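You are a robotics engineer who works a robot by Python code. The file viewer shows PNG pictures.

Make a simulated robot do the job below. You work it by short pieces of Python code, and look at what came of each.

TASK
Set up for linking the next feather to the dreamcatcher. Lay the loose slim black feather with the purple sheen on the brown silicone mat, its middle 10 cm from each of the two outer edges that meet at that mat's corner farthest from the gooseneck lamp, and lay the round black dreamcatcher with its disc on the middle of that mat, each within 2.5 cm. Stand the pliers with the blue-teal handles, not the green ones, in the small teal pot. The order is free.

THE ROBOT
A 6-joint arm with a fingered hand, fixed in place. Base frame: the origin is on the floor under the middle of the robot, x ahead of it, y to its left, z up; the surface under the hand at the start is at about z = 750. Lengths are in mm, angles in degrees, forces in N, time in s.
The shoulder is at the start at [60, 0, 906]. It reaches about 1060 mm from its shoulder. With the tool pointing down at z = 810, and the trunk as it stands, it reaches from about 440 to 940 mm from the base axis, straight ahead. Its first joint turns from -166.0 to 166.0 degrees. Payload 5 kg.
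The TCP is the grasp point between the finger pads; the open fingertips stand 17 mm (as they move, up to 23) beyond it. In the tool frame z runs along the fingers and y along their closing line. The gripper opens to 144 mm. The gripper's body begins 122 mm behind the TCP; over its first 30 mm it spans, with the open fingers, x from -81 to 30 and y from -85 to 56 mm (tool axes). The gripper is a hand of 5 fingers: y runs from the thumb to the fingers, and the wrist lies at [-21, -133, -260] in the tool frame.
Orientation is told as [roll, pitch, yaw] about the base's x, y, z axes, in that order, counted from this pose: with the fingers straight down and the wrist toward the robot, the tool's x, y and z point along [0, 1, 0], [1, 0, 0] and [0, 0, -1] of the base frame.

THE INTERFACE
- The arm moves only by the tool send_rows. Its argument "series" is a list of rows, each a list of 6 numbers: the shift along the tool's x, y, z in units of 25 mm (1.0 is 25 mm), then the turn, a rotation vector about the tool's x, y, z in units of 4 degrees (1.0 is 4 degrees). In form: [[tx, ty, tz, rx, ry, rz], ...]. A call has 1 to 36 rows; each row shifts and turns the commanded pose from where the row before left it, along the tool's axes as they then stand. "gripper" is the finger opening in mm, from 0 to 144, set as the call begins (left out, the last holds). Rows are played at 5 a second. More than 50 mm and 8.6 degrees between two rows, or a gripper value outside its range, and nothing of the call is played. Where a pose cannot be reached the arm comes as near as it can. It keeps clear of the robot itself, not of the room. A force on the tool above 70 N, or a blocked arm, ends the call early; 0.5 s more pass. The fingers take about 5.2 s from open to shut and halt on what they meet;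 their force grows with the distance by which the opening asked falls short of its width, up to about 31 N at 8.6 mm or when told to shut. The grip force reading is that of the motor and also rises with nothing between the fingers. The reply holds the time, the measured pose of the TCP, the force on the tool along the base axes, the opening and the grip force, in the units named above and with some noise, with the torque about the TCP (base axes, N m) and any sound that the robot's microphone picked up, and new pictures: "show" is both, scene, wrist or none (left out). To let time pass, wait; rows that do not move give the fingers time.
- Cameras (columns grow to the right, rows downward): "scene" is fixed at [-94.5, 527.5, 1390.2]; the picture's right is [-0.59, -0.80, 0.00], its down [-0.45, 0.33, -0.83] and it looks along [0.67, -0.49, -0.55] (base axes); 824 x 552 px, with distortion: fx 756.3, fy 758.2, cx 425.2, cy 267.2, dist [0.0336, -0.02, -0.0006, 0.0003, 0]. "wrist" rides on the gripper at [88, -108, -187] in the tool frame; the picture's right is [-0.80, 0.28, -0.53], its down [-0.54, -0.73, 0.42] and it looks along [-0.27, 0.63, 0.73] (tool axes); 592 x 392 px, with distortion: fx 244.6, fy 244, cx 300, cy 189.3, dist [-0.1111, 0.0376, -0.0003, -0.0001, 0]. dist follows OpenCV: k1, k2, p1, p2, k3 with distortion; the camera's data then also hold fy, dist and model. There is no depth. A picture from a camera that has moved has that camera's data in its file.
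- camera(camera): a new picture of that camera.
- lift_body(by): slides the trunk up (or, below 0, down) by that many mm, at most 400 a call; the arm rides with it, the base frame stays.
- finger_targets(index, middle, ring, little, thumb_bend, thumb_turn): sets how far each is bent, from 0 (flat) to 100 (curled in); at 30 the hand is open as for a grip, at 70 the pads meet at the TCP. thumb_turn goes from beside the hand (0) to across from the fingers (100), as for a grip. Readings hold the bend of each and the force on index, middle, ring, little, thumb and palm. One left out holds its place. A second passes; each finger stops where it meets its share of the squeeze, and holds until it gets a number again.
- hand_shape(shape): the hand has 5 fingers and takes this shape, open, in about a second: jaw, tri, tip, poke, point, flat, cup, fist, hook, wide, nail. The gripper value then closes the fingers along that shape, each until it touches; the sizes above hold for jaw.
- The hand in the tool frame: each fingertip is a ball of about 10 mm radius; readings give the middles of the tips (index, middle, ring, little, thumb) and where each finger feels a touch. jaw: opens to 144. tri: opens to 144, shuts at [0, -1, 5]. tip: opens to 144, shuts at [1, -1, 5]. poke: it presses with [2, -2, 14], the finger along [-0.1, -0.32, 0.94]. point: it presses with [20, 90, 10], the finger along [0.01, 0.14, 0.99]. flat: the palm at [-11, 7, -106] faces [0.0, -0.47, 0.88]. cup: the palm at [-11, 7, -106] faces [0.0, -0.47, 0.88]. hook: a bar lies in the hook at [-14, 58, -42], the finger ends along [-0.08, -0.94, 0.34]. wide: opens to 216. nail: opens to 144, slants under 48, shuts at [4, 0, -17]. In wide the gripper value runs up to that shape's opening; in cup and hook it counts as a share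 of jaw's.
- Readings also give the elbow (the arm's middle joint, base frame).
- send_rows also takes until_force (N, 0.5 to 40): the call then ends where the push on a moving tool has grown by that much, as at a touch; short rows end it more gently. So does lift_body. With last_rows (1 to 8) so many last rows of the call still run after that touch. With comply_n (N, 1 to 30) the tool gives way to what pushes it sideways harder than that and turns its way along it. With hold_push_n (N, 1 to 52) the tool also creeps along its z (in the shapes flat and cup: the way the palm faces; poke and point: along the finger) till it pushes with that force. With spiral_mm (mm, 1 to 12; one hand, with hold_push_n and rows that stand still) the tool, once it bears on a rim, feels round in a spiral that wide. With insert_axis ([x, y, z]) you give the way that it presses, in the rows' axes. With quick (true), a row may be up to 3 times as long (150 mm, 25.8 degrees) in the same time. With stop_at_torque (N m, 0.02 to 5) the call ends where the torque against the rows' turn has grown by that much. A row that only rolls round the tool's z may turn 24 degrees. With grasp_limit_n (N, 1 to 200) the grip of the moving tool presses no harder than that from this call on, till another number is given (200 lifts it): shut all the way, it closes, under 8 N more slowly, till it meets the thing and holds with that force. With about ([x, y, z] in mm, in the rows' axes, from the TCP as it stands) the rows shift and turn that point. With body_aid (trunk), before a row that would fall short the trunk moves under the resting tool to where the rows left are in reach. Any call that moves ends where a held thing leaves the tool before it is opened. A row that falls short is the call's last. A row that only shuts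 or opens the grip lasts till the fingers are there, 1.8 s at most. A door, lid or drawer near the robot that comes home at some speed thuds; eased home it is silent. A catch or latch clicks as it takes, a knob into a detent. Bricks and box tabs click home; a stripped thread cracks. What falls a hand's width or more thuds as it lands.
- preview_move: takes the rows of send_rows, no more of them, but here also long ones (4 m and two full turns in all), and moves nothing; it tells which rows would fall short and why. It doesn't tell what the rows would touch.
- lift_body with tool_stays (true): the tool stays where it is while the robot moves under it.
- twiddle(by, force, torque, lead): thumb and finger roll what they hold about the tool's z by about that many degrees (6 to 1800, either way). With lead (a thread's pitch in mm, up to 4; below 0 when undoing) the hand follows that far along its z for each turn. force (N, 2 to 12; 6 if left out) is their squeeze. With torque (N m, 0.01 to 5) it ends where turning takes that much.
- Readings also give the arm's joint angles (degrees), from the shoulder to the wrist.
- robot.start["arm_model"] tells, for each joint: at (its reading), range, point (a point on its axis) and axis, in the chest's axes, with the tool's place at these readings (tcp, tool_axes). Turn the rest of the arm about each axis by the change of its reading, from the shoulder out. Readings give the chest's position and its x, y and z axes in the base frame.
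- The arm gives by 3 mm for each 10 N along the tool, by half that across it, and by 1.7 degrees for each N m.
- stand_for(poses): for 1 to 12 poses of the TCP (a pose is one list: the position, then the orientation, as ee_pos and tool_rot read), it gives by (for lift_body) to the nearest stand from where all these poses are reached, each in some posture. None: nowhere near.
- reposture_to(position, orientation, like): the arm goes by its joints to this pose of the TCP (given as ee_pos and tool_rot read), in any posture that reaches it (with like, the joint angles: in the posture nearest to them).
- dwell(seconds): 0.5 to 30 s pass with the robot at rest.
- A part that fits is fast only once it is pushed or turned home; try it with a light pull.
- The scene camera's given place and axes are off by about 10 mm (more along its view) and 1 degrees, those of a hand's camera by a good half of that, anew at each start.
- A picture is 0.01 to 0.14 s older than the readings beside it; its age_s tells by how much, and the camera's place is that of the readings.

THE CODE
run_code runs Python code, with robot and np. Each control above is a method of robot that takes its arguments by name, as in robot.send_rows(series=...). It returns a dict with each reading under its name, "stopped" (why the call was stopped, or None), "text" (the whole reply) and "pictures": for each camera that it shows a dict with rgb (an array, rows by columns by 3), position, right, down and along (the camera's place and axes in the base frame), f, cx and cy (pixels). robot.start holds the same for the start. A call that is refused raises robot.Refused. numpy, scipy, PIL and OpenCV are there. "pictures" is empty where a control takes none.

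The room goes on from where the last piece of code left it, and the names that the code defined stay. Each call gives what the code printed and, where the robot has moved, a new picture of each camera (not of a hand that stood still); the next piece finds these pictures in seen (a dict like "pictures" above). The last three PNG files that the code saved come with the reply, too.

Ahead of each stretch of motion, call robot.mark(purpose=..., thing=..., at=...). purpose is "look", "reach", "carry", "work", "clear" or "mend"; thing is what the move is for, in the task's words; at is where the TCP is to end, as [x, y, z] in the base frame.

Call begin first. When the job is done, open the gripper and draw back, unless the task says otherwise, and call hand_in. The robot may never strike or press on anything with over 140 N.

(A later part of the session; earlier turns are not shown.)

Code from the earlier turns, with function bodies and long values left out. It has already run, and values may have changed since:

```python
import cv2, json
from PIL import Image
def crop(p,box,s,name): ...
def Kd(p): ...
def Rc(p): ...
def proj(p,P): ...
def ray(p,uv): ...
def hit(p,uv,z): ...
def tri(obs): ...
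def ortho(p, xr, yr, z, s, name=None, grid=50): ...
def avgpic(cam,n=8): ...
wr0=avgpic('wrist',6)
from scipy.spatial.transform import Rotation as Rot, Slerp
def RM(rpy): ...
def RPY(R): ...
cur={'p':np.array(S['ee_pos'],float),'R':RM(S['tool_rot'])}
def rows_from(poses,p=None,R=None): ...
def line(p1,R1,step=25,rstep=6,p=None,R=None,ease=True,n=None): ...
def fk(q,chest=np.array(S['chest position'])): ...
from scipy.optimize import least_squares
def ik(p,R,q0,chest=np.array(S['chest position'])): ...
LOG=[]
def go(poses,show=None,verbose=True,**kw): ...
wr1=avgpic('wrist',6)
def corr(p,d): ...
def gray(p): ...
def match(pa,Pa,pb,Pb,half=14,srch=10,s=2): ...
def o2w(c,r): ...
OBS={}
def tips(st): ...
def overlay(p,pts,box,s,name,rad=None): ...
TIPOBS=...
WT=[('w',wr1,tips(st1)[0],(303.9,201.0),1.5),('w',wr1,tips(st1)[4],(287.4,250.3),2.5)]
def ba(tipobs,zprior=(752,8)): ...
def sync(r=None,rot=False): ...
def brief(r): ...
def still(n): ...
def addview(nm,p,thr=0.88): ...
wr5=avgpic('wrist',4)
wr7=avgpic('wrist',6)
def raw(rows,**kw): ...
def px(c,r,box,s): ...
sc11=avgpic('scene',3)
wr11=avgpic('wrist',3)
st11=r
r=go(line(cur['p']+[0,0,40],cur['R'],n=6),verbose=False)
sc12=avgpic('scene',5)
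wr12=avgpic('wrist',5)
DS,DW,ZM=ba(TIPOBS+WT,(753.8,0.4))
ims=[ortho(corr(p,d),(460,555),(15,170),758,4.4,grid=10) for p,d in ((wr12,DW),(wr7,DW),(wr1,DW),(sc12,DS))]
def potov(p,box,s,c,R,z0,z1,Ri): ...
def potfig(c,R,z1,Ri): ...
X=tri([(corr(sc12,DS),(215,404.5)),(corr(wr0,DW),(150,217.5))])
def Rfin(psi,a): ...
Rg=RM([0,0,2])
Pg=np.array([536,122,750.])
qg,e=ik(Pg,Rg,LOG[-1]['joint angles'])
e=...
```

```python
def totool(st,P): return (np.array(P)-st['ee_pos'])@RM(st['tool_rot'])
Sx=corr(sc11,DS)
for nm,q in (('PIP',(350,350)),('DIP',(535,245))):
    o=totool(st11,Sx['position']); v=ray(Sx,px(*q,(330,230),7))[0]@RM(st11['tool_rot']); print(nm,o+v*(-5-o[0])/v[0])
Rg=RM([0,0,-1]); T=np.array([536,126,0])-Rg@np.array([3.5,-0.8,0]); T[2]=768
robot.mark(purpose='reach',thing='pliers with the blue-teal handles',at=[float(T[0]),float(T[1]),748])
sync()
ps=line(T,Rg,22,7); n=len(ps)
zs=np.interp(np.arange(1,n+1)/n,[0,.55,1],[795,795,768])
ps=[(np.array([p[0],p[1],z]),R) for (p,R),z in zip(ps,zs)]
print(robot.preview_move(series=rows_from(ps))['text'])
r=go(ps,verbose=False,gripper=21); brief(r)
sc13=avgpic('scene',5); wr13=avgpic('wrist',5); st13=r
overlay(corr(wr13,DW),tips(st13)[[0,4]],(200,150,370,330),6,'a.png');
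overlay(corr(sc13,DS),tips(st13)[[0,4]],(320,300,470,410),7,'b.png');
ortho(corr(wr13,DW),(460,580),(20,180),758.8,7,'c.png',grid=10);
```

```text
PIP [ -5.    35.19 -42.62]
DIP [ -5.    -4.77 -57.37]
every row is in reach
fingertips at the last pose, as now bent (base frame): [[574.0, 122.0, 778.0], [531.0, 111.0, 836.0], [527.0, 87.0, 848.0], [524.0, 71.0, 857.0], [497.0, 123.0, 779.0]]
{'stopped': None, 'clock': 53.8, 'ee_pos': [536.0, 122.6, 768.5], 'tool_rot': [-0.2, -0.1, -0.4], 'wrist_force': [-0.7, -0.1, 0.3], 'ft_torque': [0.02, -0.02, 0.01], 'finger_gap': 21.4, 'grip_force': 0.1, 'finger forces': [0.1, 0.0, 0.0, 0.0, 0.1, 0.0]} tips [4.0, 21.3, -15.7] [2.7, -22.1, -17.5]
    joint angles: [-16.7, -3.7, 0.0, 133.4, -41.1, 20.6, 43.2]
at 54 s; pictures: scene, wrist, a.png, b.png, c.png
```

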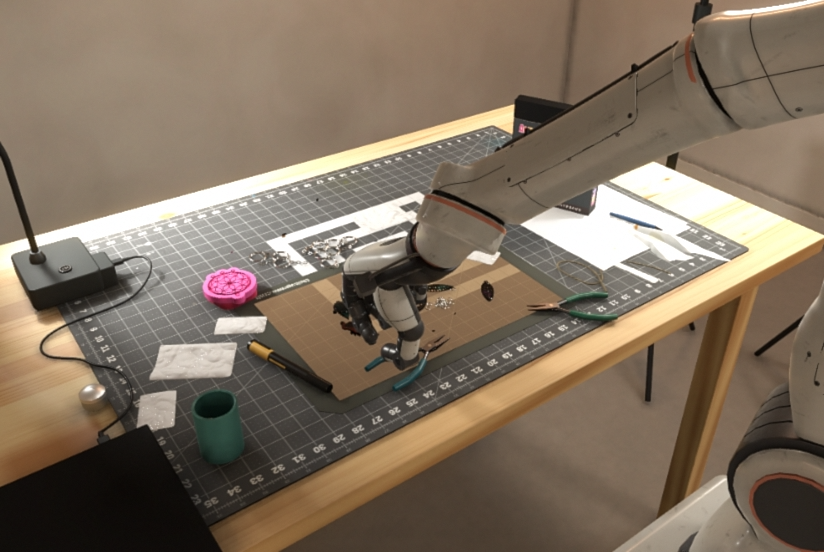

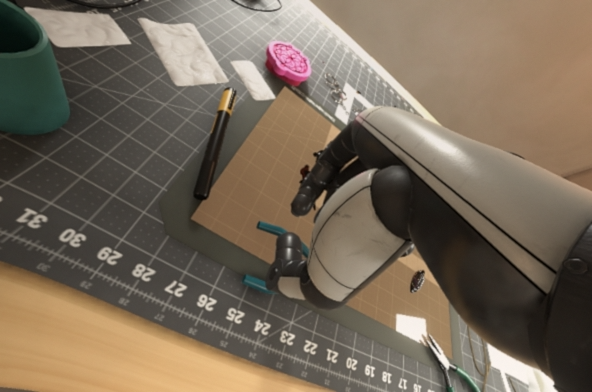

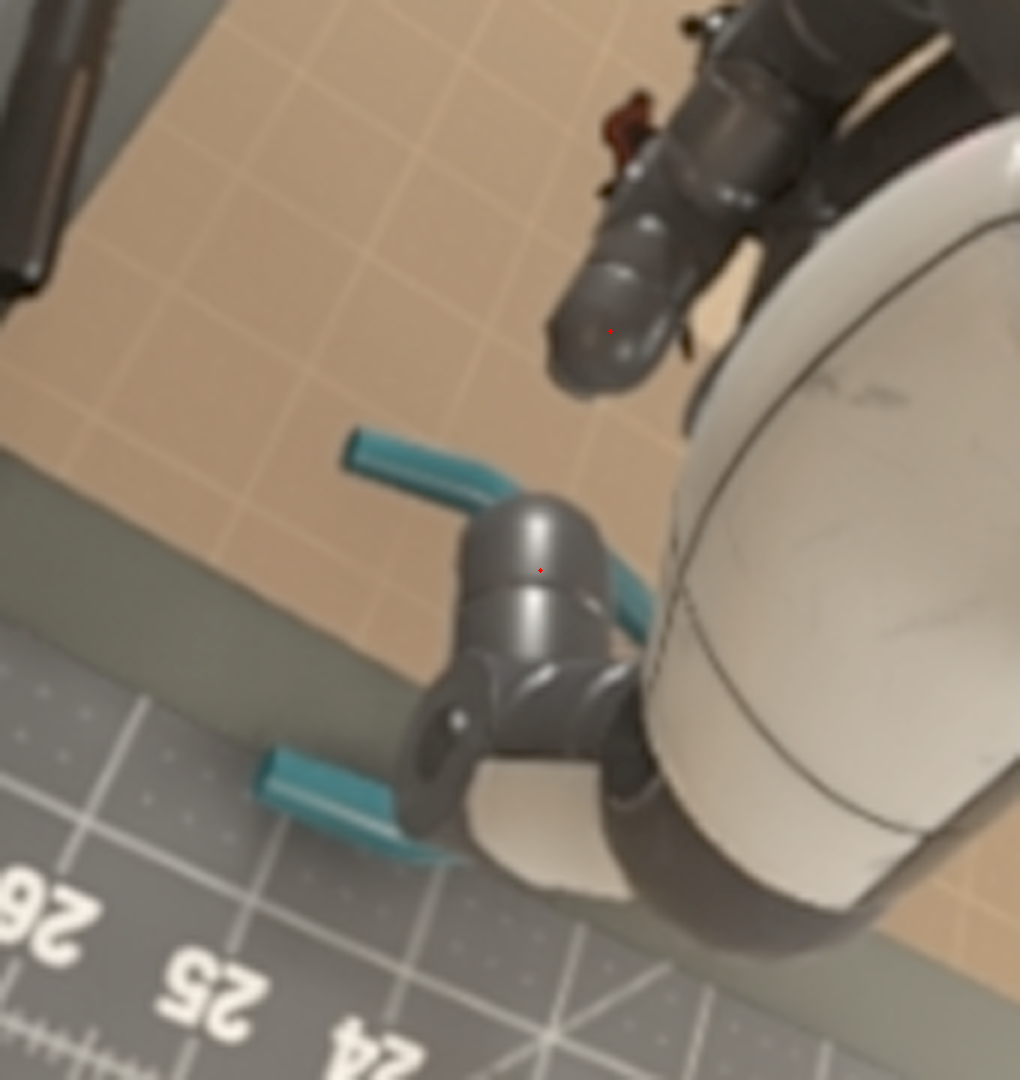

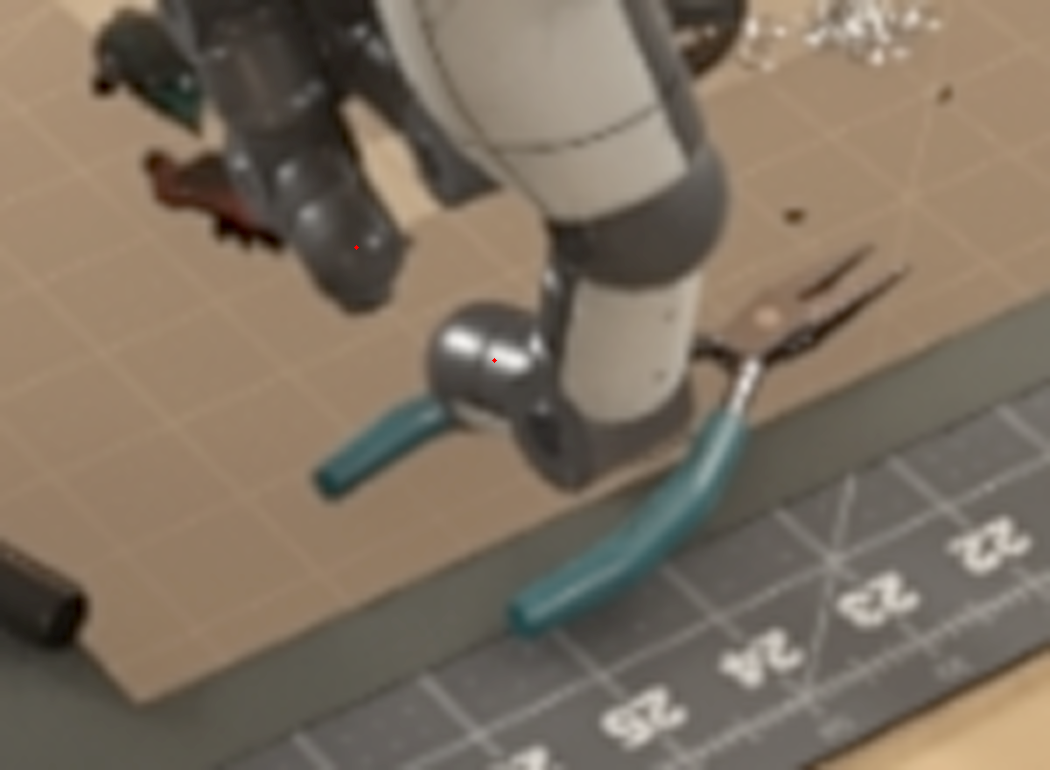

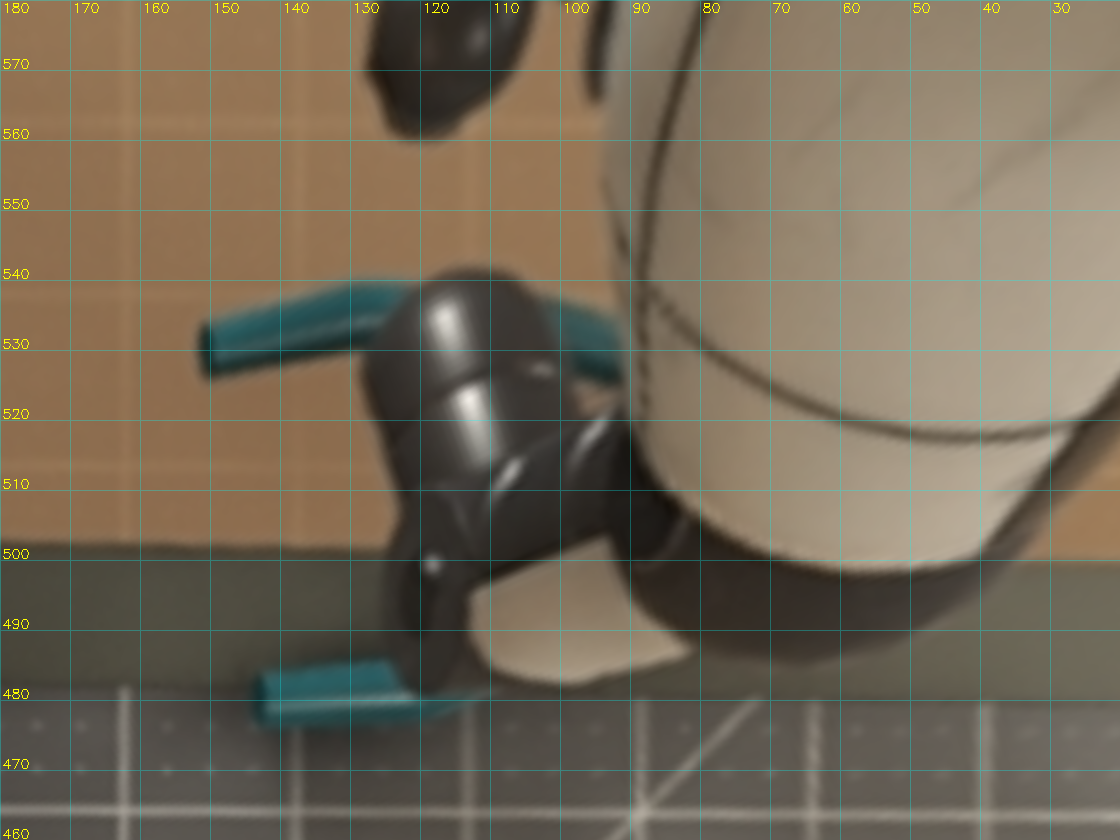

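```python
robot.mark(purpose='reach',thing='pliers with the blue-teal handles',at=[536,119,748])
sync()
ps=line([536,119,753],cur['R'],n=3,ease=False); ps+=line([536,119,745.5],cur['R'],p=ps[-1][0],n=4,ease=False)
r=go(ps,verbose=False,until_force=2.5); brief(r)
if r['ee_pos'][2]<751:
    r=go(still(2),verbose=False,hold_push_n=3); brief(r)
    r=go(still(9),verbose=False,hold_push_n=3,gripper=0,grasp_limit_n=16); brief(r)
sc14=avgpic('scene',3); wr14=avgpic('wrist',3); st14=r
overlay(corr(wr14,DW),tips(st14)[[0,4]],(200,150,370,330),6,'a.png');
overlay(corr(sc14,DS),tips(st14)[[0,4]],(320,300,470,410),7,'b.png');
```

```text
{'stopped': "stopped in row 7: the force on the tool changed by as much as was asked; the commanded pose now lies on the row's line, as far along as the tool got", 'clock': 55.8, 'ee_pos': [537.4, 119.0, 748.9], 'tool_rot': [-0.2, -0.1, -0.4], 'wrist_force': [-1.0, 0.3, 0.6], 'ft_torque': [-0.01, 0.06, -0.02], 'finger_gap': 21.4, 'grip_force': 0.0, 'finger forces': [0.0, 0.1, 0.0, 0.0, 0.7, 0.1]} tips [4.0, 21.3, -15.7] [2.7, -22.1, -17.5]
    touch: [-, -, -, -, [-0.9, -52.0, -14.5]]
    joint angles: [-16.1, -1.6, 0.0, 134.6, -46.3, 17.3, 49.8]
    stopped in row 7: the force on the tool changed by as much as was asked; the commanded pose now lies on the row's line, as far along as the tool got
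{'stopped': None, 'clock': 56.4, 'ee_pos': [537.8, 119.2, 747.8], 'tool_rot': [-0.1, -0.1, -0.4], 'wrist_force': [-0.7, -2.2, 3.8], 'ft_torque': [0.03, 0.08, 0.03], 'finger_gap': 21.4, 'grip_force': 0.0, 'finger forces': [1.9, 0.0, 0.0, 0.0, 1.8, 0.0]} tips [4.0, 21.3, -15.7] [2.7, -22.1, -17.5]
    mean force: [-0.05, -1.0, 2.54]
    touch: [[9.2, 15.3, -6.7], -, -, -, [-1.5, -52.4, -14.8]]
    joint angles: [-16.1, -1.5, 0.0, 134.5, -46.6, 17.2, 50.3]
{'stopped': None, 'clock': 59.4, 'ee_pos': [538.2, 119.1, 747.7], 'tool_rot': [-0.1, -0.2, -0.5], 'wrist_force': [0.7, 0.6, 4.0], 'ft_torque': [0.0, 0.0, 0.01], 'finger_gap': 3.5, 'grip_force': 4.9, 'finger forces': [6.6, 0.1, 0.0, 0.0, 5.5, 0.0]} tips [4.9, 10.1, -16.1] [2.7, -13.9, -17.6]
    mean force: [0.74, 0.61, 2.55]
    touch: [[5.7, 3.7, -10.4], -, -, -, [2.5, -6.4, -12.6]]
    joint angles: [-16.1, -1.5, 0.0, 134.6, -47.0, 17.1, 50.7]
at 60 s; pictures: scene, wrist, a.png, b.png
```

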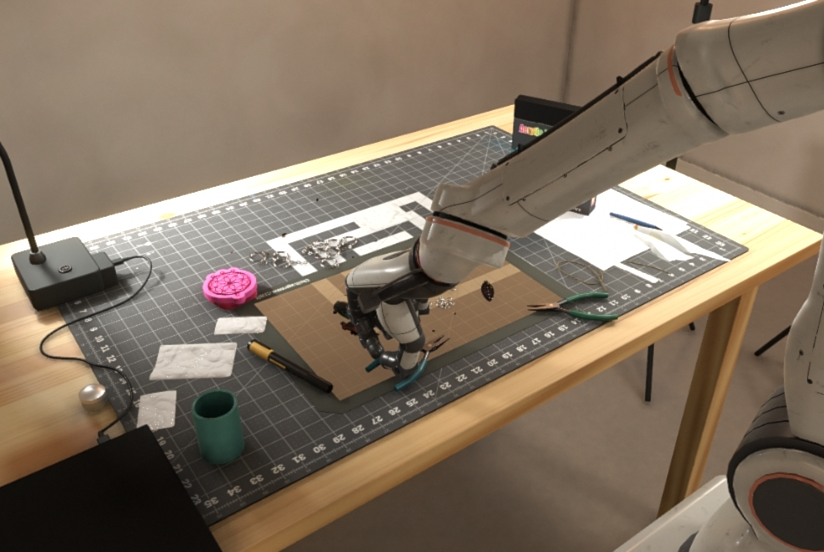

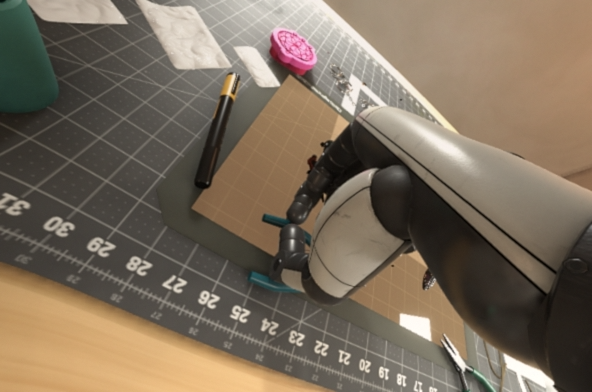

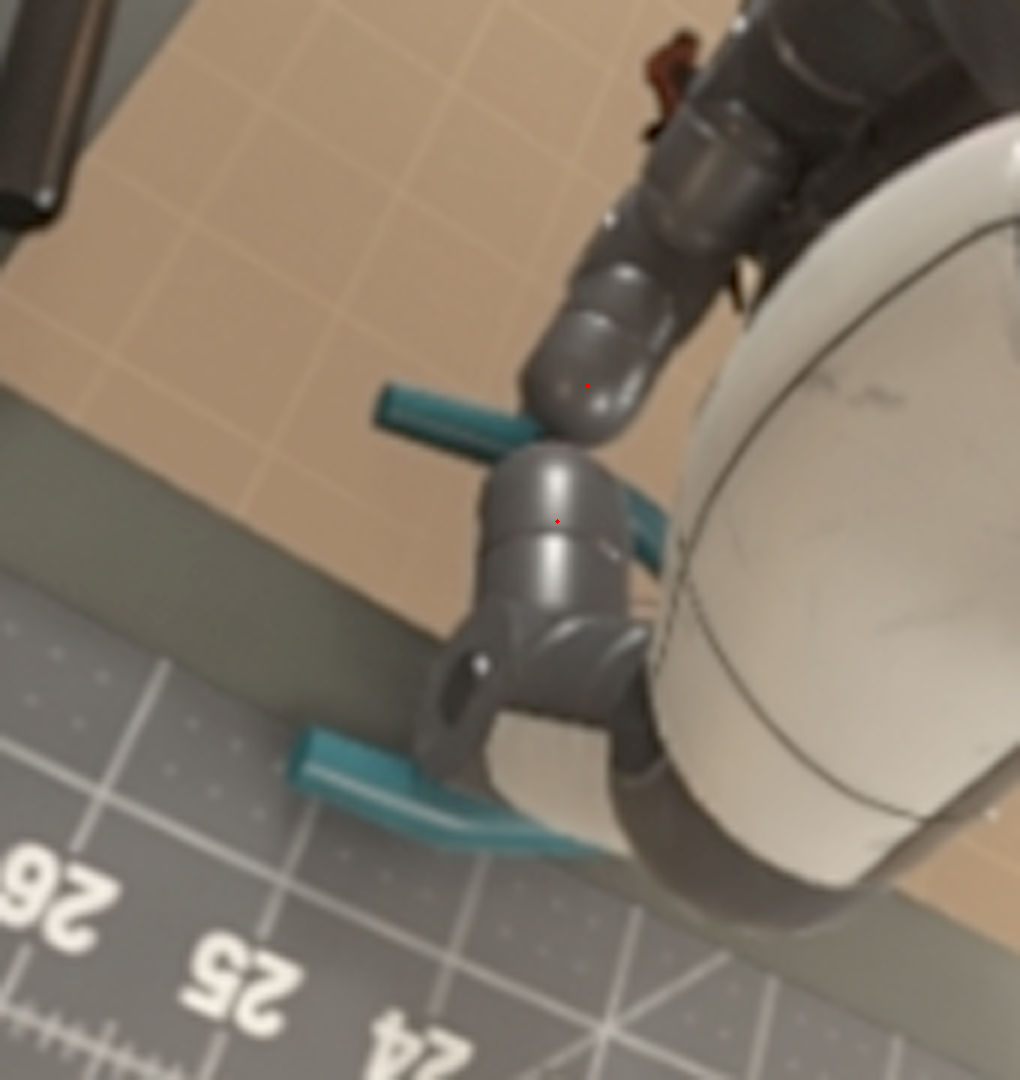

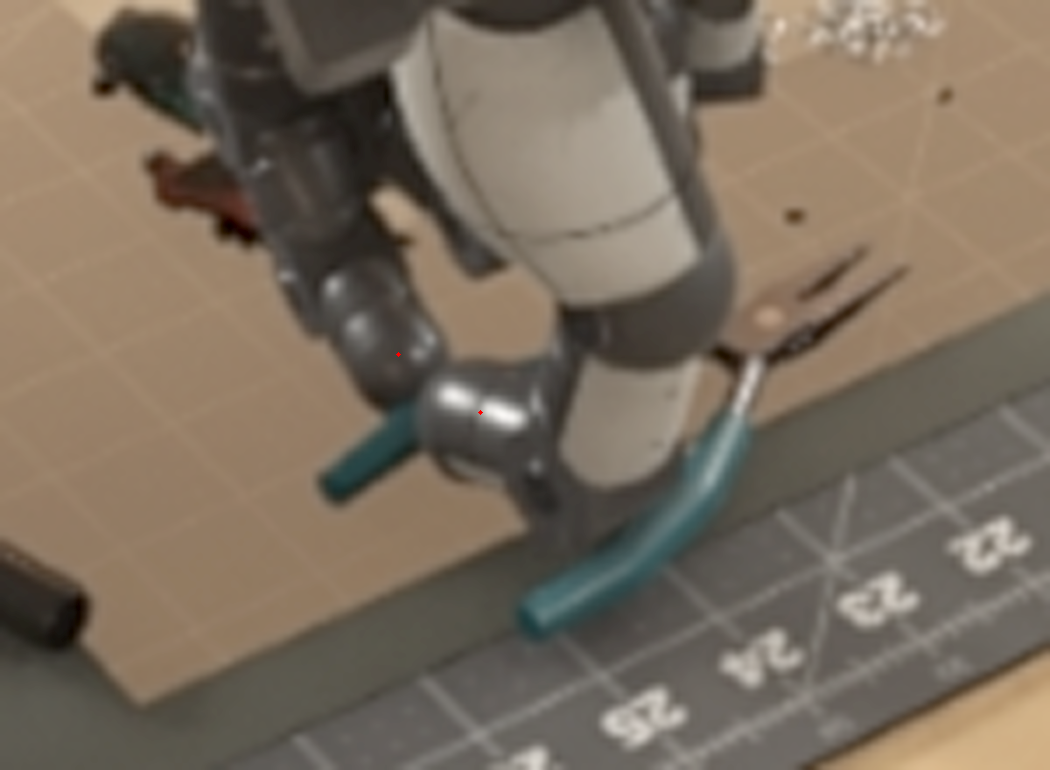

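```python
robot.mark(purpose='carry',thing='pliers with the blue-teal handles',at=[540,350,850])
r=raw([[0,0,-3,0,0,0],[0,0,-5,0,0,0],[0,0,-7,0,0,0],[0,0,-7,0,0,0],[0,0,-4,0,0,0]])
sc15=avgpic('scene',3); wr15=avgpic('wrist',3); st15=r
overlay(corr(wr15,DW),tips(st15)[[0,4]],(200,150,370,330),6,'a.png');
overlay(corr(sc15,DS),tips(st15)[[0,4]],(320,300,470,410),7,'b.png');
```

```text
{'stopped': None, 'clock': 61.9, 'ee_pos': [536.7, 120.0, 772.2], 'tool_rot': [-0.2, -0.2, -0.4], 'wrist_force': [-0.2, 0.0, 0.3], 'ft_torque': [-0.03, -0.04, 0.02], 'finger_gap': 0.2, 'grip_force': 14.2, 'finger forces': [10.2, 0.0, 0.0, 0.0, 9.4, 0.0]} tips [5.1, 9.4, -15.4] [4.2, -13.7, -16.9]
    touch: [[1.1, 1.6, -8.7], -, -, -, [1.5, -5.6, -9.6]]
    joint angles: [-16.1, -4.2, 0.0, 133.2, -39.3, 20.8, 40.7]
at 62 s; pictures: scene, wrist, a.png, b.png
```

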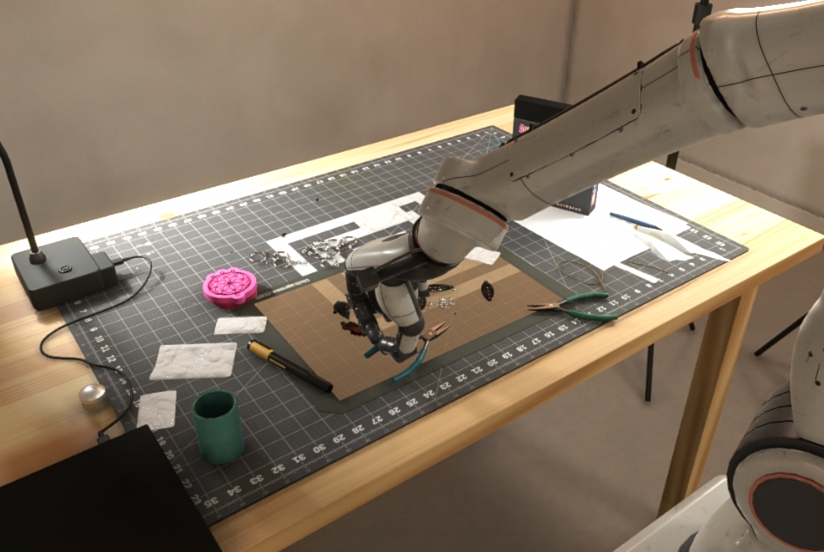

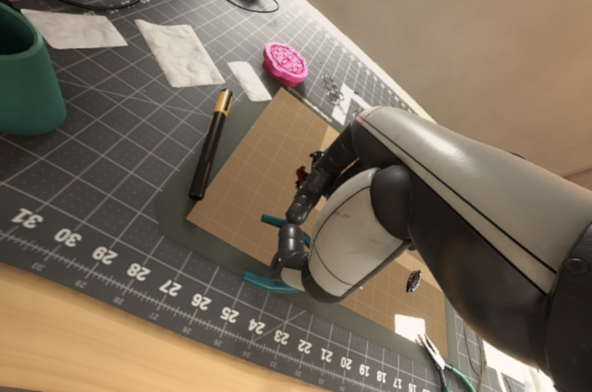

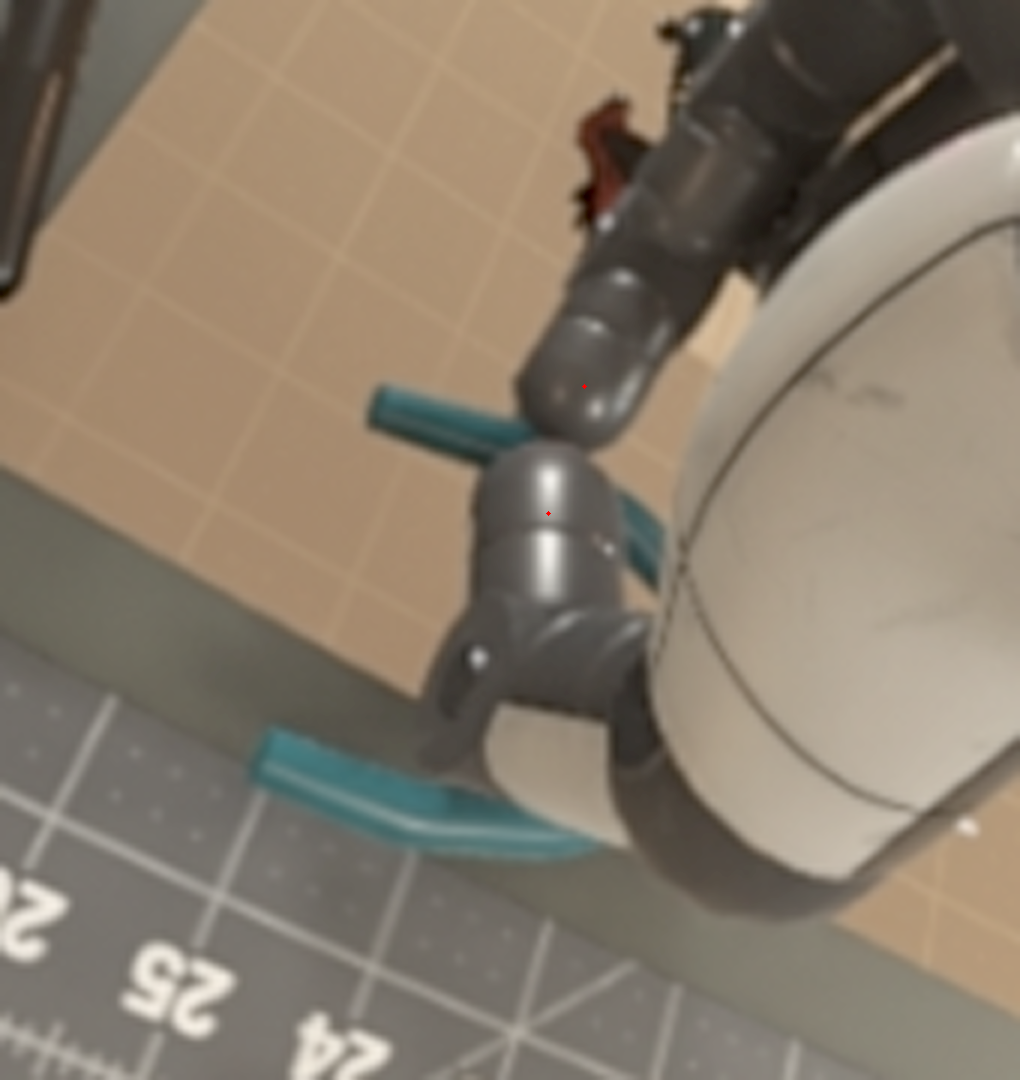

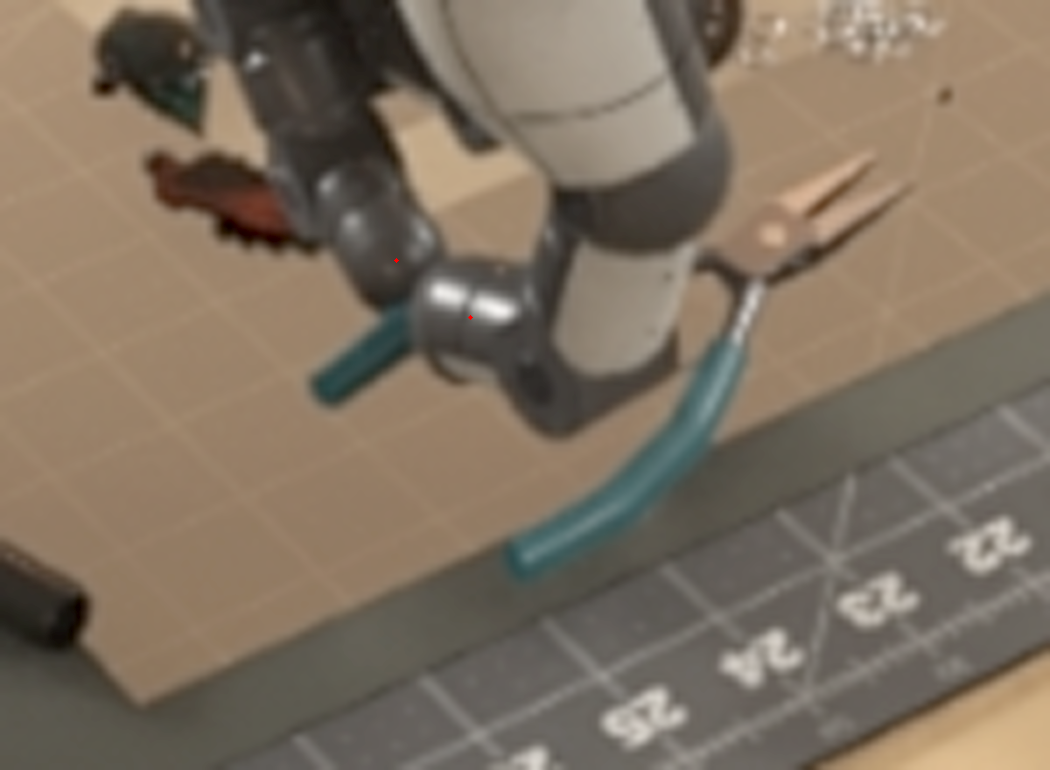

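```python
PM={'E1':[530,151,758.5],'E2':[480,143.5,758],'PV':[518,64.5,763.3],'J1':[528.7,29.5,758.8],'J2':[519.5,28.5,758.8],'G':[535.5,122,758.6]}
PM={k:np.array(v,float) for k,v in PM.items()}
N0=(PM['J1']+PM['J2'])/2; ax=(PM['E1']+PM['E2'])/2-N0; ax/=np.linalg.norm(ax); ay=np.cross([0,0,-1.],ax); ay/=np.linalg.norm(ay); B0=np.c_[ax,ay,np.cross(ax,ay)]
PL={k:B0.T@(v-N0) for k,v in PM.items()}; print(PL)
def fitpl(st,obs,init=None):
    Rt=RM(st['tool_rot']); pt=np.array(st['ee_pos'])
    if init is None: init=(totool(st14,N0),RM(st14['tool_rot']).T@B0)
    def f(x):
        n=init[0]+x[:3]; B=Rot.from_rotvec(x[3:]).as_matrix()@init[1]
        res=[proj(p,pt+Rt@(n+B@PL[k]))[0]-uv for p,k,uv in obs]
        res.append((n+B@PL['G']-[2.5,-2,-9])/[3,1.5,2])
        return np.concatenate(res)
    r=least_squares(f,np.zeros(6)); print('res',r.fun)
    return init[0]+r.x[:3],Rot.from_rotvec(r.x[3:]).as_matrix()@init[1]
W=corr(wr15,DW);Sx=corr(sc15,DS)
obs=[(W,'E1',px(376,406,(200,150),6)),(W,'E2',px(263,756,(200,150),6))]+[(Sx,k,px(*q,(320,300),7)) for k,q in (('E1',(323,393)),('E2',(518,565)),('PV',(773,236)),('J1',(876,154)),('J2',(914,182)))]
nT,BT=fitpl(st15,obs); print(nT,BT)
def toolfor(nose,Bw): 
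    R=Bw@BT.T; return np.array(nose)-R@nT,R
POT=np.array([516.3,349.6])
sync(st15,True)
Bw=Rfin(105,9); nose1=np.r_[POT-3*Bw[:2,2],836]
p1,R1=toolfor(nose1,Bw); print(p1,RPY(R1))
nose0=cur['p']+cur['R']@nT; rv=Rot.from_matrix(cur['R'].T@R1).as_rotvec()
ss=lambda t:(lambda u:u*u*(3-2*u))(np.clip(t,0,1))
n=32; ps=[]; q=np.array(st15['joint angles'])
np.set_printoptions(precision=0)
for i in range(1,n+1):
    t=i/n; R=cur['R']@Rot.from_rotvec(rv*ss(t/0.95)).as_matrix()
    ns=nose0+(nose1-nose0)*ss(t); ns[2]=nose0[2]+(840-nose0[2])*ss(t/.5)-4*ss((t-.75)/.25)
    p=ns-R@nT; ps.append((p,R)); q2,e=ik(p,R,q); print(i,p,ns,q2,round(abs(q2-q).max(),1),round(e)); q=q2
np.set_printoptions(precision=2)
print(robot.preview_move(series=rows_from(ps+[(p1-[0,0,82],R1)]))['text'])
```

```text
{'E1': array([119.5 ,  25.28,  -0.25]), 'E2': array([120.07, -25.28,   0.25]), 'PV': array([36.  , -0.36, -4.67]), 'J1': array([-0.24,  4.62,  0.  ]), 'J2': array([ 0.24, -4.62, -0.  ]), 'G': array([89.99, 26.08, -0.21])}
res [ 0.47  0.21  0.04 -0.27  0.53  0.36 -0.11 -0.08 -1.33  0.47  0.5  -0.12 -0.17 -0.14 -0.1  -0.63 -0.24]
[-90.73 -14.97  -9.32] [[ 0.99  0.15 -0.02]
 [-0.15  0.98  0.14]
 [ 0.04 -0.14  0.99]]
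[537.44 376.26 921.19] [83.32  9.79 21.86]
1 [537. 121. 773.] [521.  30. 782.] [-16.  -4.   0. 133. -39.  21.  41.] 0.3 0
2 [536. 124. 776.] [521.  33. 784.] [-16.  -4.   0. 133. -36.  21.  38.] 3.1 0
3 [536. 128. 781.] [521.  37. 787.] [-16.  -5.   0. 132. -31.  21.  33.] 4.8 0
4 [536. 134. 787.] [521.  43. 791.] [-15.  -5.   0. 132. -25.  21.  27.] 6.2 0
5 [535. 142. 794.] [521.  50. 795.] [-15.  -6.   0. 131. -18.  22.  21.] 7.2 0
6 [534. 150. 803.] [521.  59. 800.] [-14.  -6.   0. 130. -10.  23.  14.] 7.6 0
7 [534. 160. 812.] [521.  68. 805.] [-14.  -6.   0. 129.  -3.  25.   7.] 7.6 0
8 [533. 170. 822.] [520.  79. 811.] [-13.  -6.   0. 128.   5.  27.  -0.] 7.3 0
9 [532. 181. 833.] [520.  91. 816.] [-12.  -6.   0. 127.  12.  29.  -6.] 6.8 0
10 [532. 192. 843.] [520. 103. 822.] [-11.  -6.   0. 126.  18.  32. -12.] 6.2 0
11 [531. 204. 853.] [520. 116. 826.] [-11.  -6.   0. 125.  24.  34. -17.] 5.8 0
12 [531. 216. 863.] [520. 130. 831.] [-10.  -5.   0. 124.  29.  37. -22.] 5.3 0
13 [531. 228. 872.] [520. 144. 835.] [ -9.  -5.   0. 123.  34.  40. -26.] 5.0 0
14 [531. 240. 880.] [519. 158. 837.] [ -8.  -4.   0. 123.  39.  43. -30.] 4.7 0
15 [531. 251. 888.] [519. 173. 839.] [ -8.  -2.   0. 122.  43.  46. -34.] 4.5 0
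16 [531. 263. 893.] [519. 188. 840.] [ -7.  -1.   0. 122.  48.  49. -38.] 4.4 0
17 [531. 274. 898.] [519. 203. 840.] [ -7.   0.   0. 121.  52.  51. -41.] 4.1 0
18 [531. 285. 902.] [519. 218. 840.] [ -6.   2.   0. 121.  55.  54. -44.] 3.8 0
19 [532. 295. 907.] [519. 232. 840.] [ -6.   4.   0. 121.  59.  57. -47.] 3.4 0
20 [532. 305. 910.] [518. 246. 840.] [ -6.   6.   0. 121.  62.  60. -50.] 3.1 0
21 [533. 314. 913.] [518. 260. 840.] [ -6.   7.   0. 120.  65.  62. -52.] 2.8 0
22 [534. 323. 916.] [518. 273. 840.] [ -7.   9.   0. 120.  67.  65. -55.] 2.6 0
23 [534. 332. 918.] [518. 286. 840.] [ -7.  11.   0. 120.  70.  68. -57.] 2.5 0
24 [535. 340. 920.] [518. 297. 840.] [ -7.  13.   0. 119.  72.  70. -59.] 2.3 0
25 [536. 347. 922.] [518. 308. 840.] [ -8.  14.   0. 119.  73.  72. -60.] 2.1 0
26 [536. 353. 922.] [517. 317. 839.] [ -8.  16.   0. 119.  75.  74. -62.] 1.8 0
27 [537. 359. 923.] [517. 326. 839.] [ -9.  17.   0. 118.  76.  75. -63.] 1.5 0
28 [537. 365. 923.] [517. 333. 838.] [ -9.  18.   0. 118.  77.  76. -64.] 1.1 0
29 [537. 369. 922.] [517. 339. 837.] [-10.  19.   0. 118.  78.  77. -64.] 0.8 0
30 [537. 373. 922.] [517. 343. 837.] [-10.  19.   0. 118.  79.  77. -65.] 0.6 0
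31 [537. 375. 921.] [517. 346. 836.] [-10.  19.   0. 118.  79.  77. -65.] 0.4 0
32 [537. 376. 921.] [517. 347. 836.] [-10.  19.   0. 118.  79.  77. -65.] 0.1 0
every row is in reach
fingertips at the last pose, as now bent (base frame): [[553.0, 366.0, 845.0], [564.0, 299.0, 837.0], [561.0, 285.0, 817.0], [561.0, 274.0, 801.0], [533.0, 355.0, 848.0]]
at 62 s; pictures: scene, wrist
```

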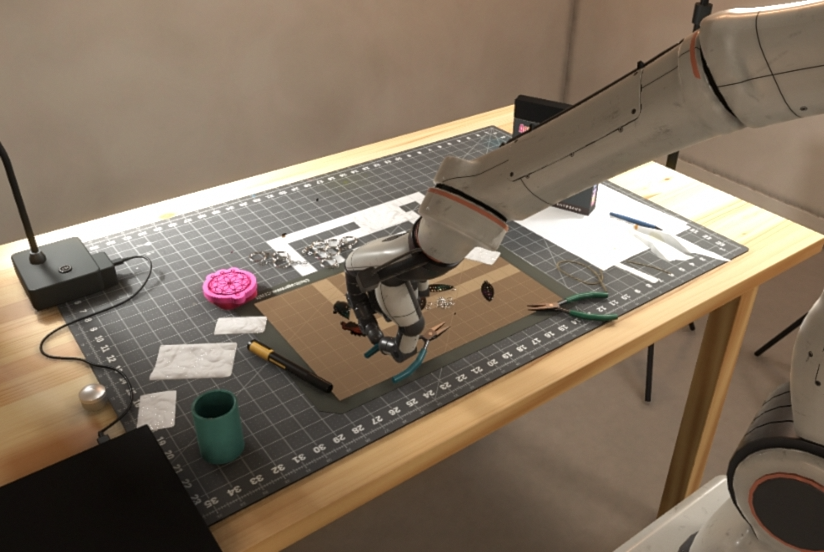

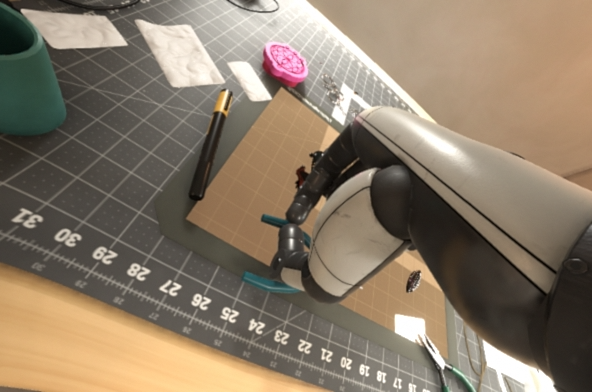

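```python
robot.mark(purpose='carry',thing='pliers with the blue-teal handles',at=[float(v) for v in p1])
r=go(ps,verbose=False); brief(r)
sc16=avgpic('scene',4); wr16=avgpic('wrist',4); st16=r
def plpts(st): return [np.array(st['ee_pos'])+RM(st['tool_rot'])@(nT+BT@PL[k]) for k in PL]
overlay(corr(wr16,DW),plpts(st16),(200,150,370,330),6,'a.png');
overlay(corr(sc16,DS),plpts(st16),(140,260,340,470),5,'b.png');
```

```text
{'stopped': None, 'clock': 69.2, 'ee_pos': [538.5, 375.7, 921.5], 'tool_rot': [83.3, 10.0, 21.3], 'wrist_force': [-0.7, -0.9, -0.6], 'ft_torque': [-0.02, 0.04, 0.03], 'finger_gap': 0.2, 'grip_force': 16.1, 'finger forces': [14.6, 0.0, 0.0, 0.0, 16.1, 0.1]} tips [5.1, 9.4, -15.4] [3.4, -12.8, -17.4]
    touch: [[2.1, 2.7, -8.7], -, -, -, [0.8, -6.2, -8.7]]
    joint angles: [-10.6, 18.9, 0.0, 118.1, 79.6, 76.3, -64.4]
at 69 s; pictures: scene, wrist, a.png, b.png
```

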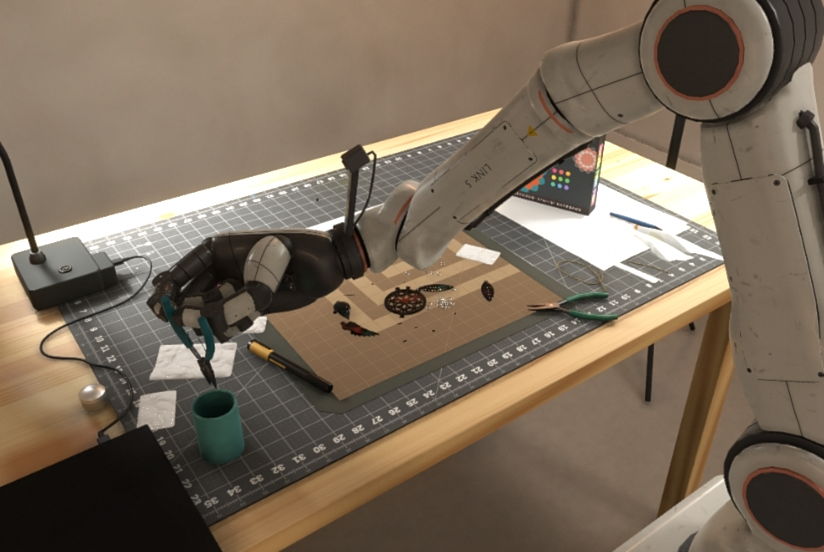

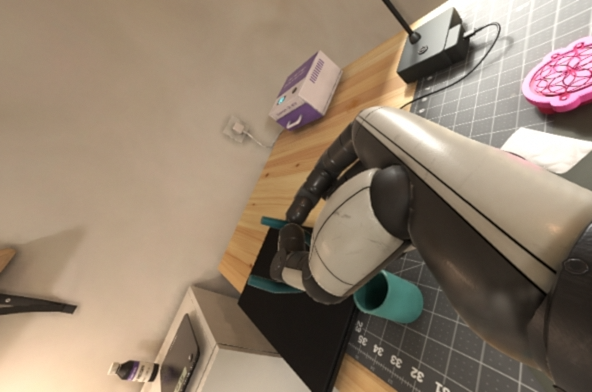

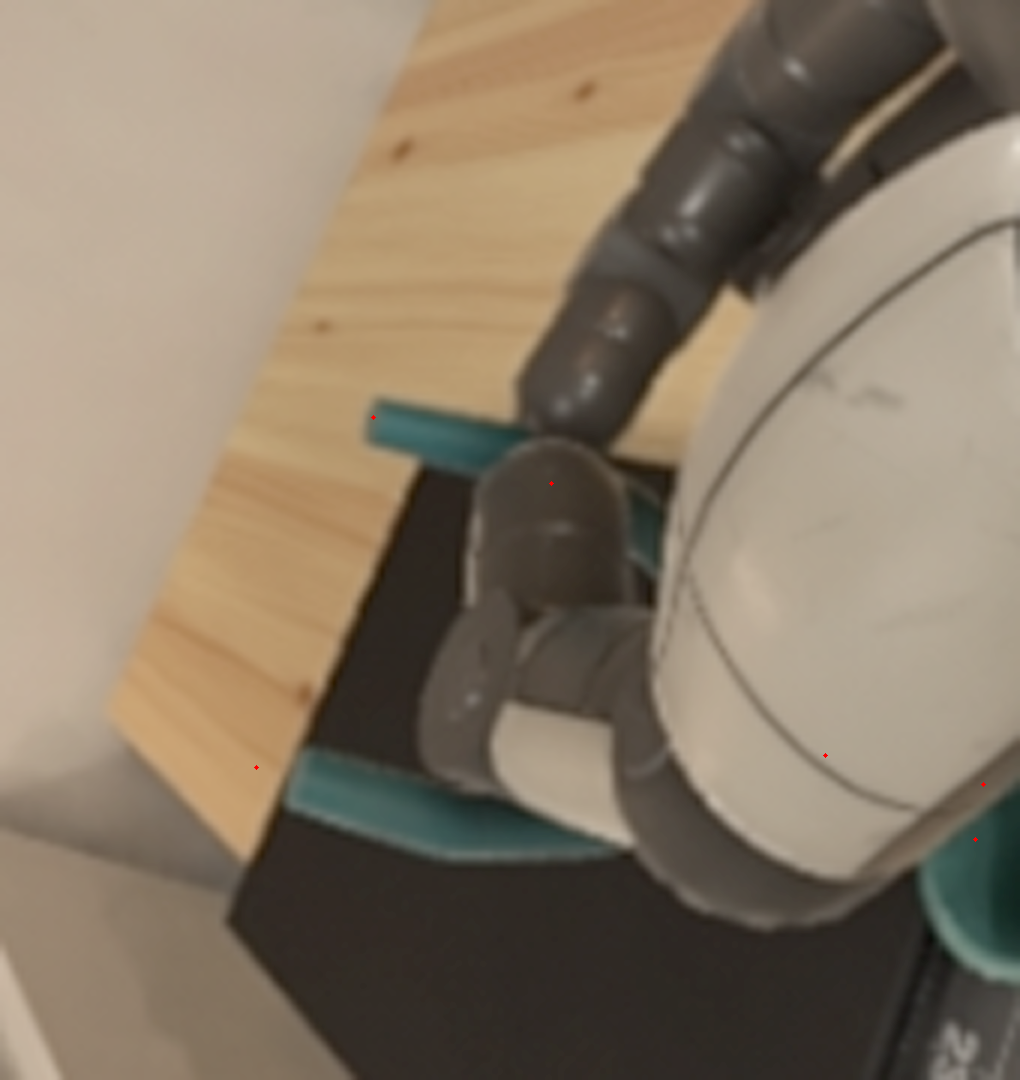

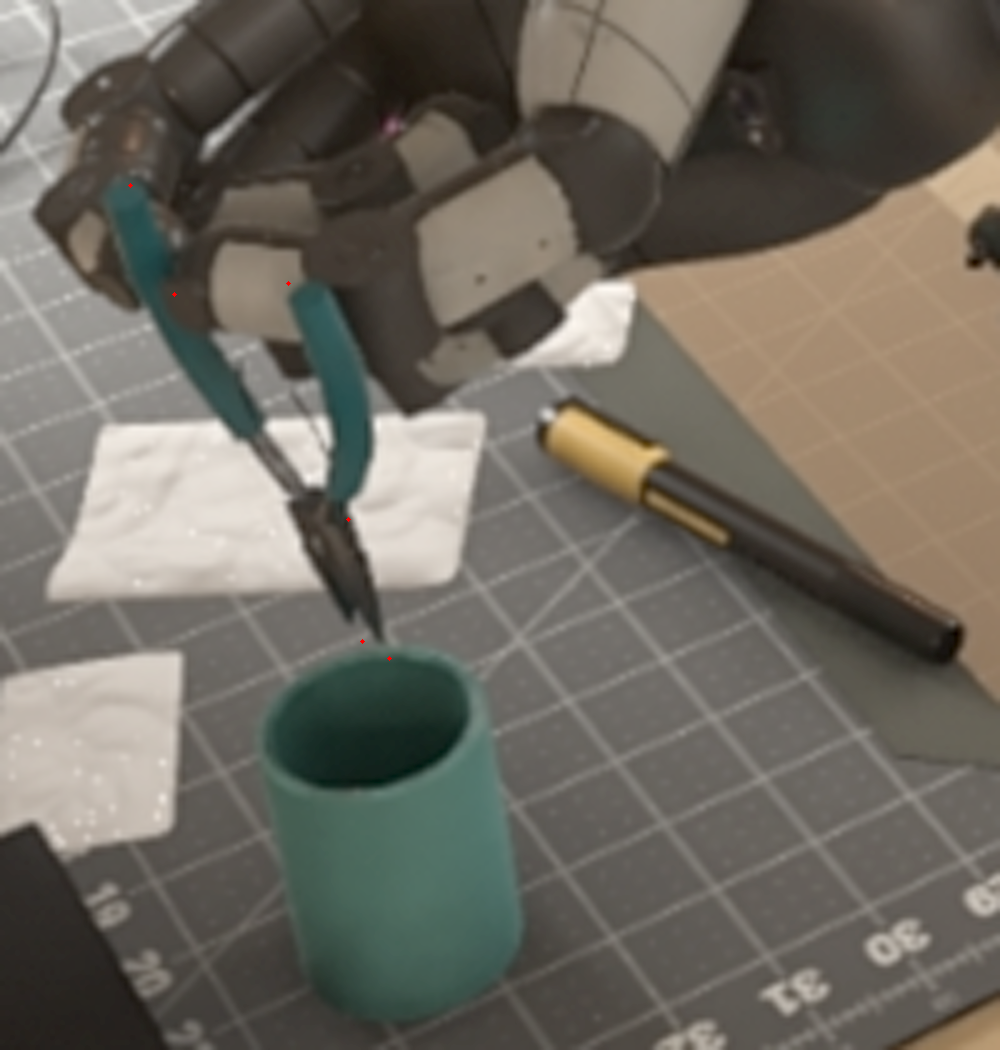

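```python
W=corr(wr16,DW);Sx=corr(sc16,DS)
PL['PC']=np.array([36,0,0.]); PL['S1']=B0.T@(np.array([528.5,87.5,758.7])-N0); PL['S2']=B0.T@(np.array([501,84,758.5])-N0); print(PL['S1'],PL['S2'])
obs=[(W,'E1',px(375,421,(200,150),6)),(W,'E2',px(299,776,(200,150),6))]+[(Sx,k,px(*q,(140,260),5)) for k,q in (('E1',(122,192)),('E2',(307,294)),('J1',(352,622)),('J2',(383,645)),('S1',(250,432)),('S2',(340,497)))]
nT,BT=fitpl(st16,obs,(nT,BT)); print(nT,BT)
Rt=RM(st16['tool_rot']); pt=np.array(st16['ee_pos'])
print('nose',pt+Rt@nT,'axes',Rt@BT)
overlay(Sx,plpts(st16),(150,280,270,420),7,'b.png');
Image.fromarray(potov(W,(340,250,440,340),10,POT,24,753,818,20.5)).save('a.png')
overlay(Sx,list(tips(st16)),(140,190,480,370),4,'c.png');
```

```text
[57.05 13.67 -0.16] [ 57.98 -14.03   0.03]
res [ 0.54  0.46 -0.65  0.21  0.82  0.88 -0.8   0.37 -0.4   0.91 -0.66 -0.3   0.23  0.04  0.7  -2.42 -0.49  0.83  0.17]
[-92.36  -7.03 -12.94] [[ 0.97  0.22 -0.05]
 [-0.21  0.97  0.08]
 [ 0.07 -0.07  1.  ]]
nose [526.04 345.48 833.88] axes [[-0.11  0.94 -0.31]
 [ 0.15  0.33  0.93]
 [ 0.98  0.05 -0.18]]
at 69 s; pictures: b.png, a.png, c.png
```

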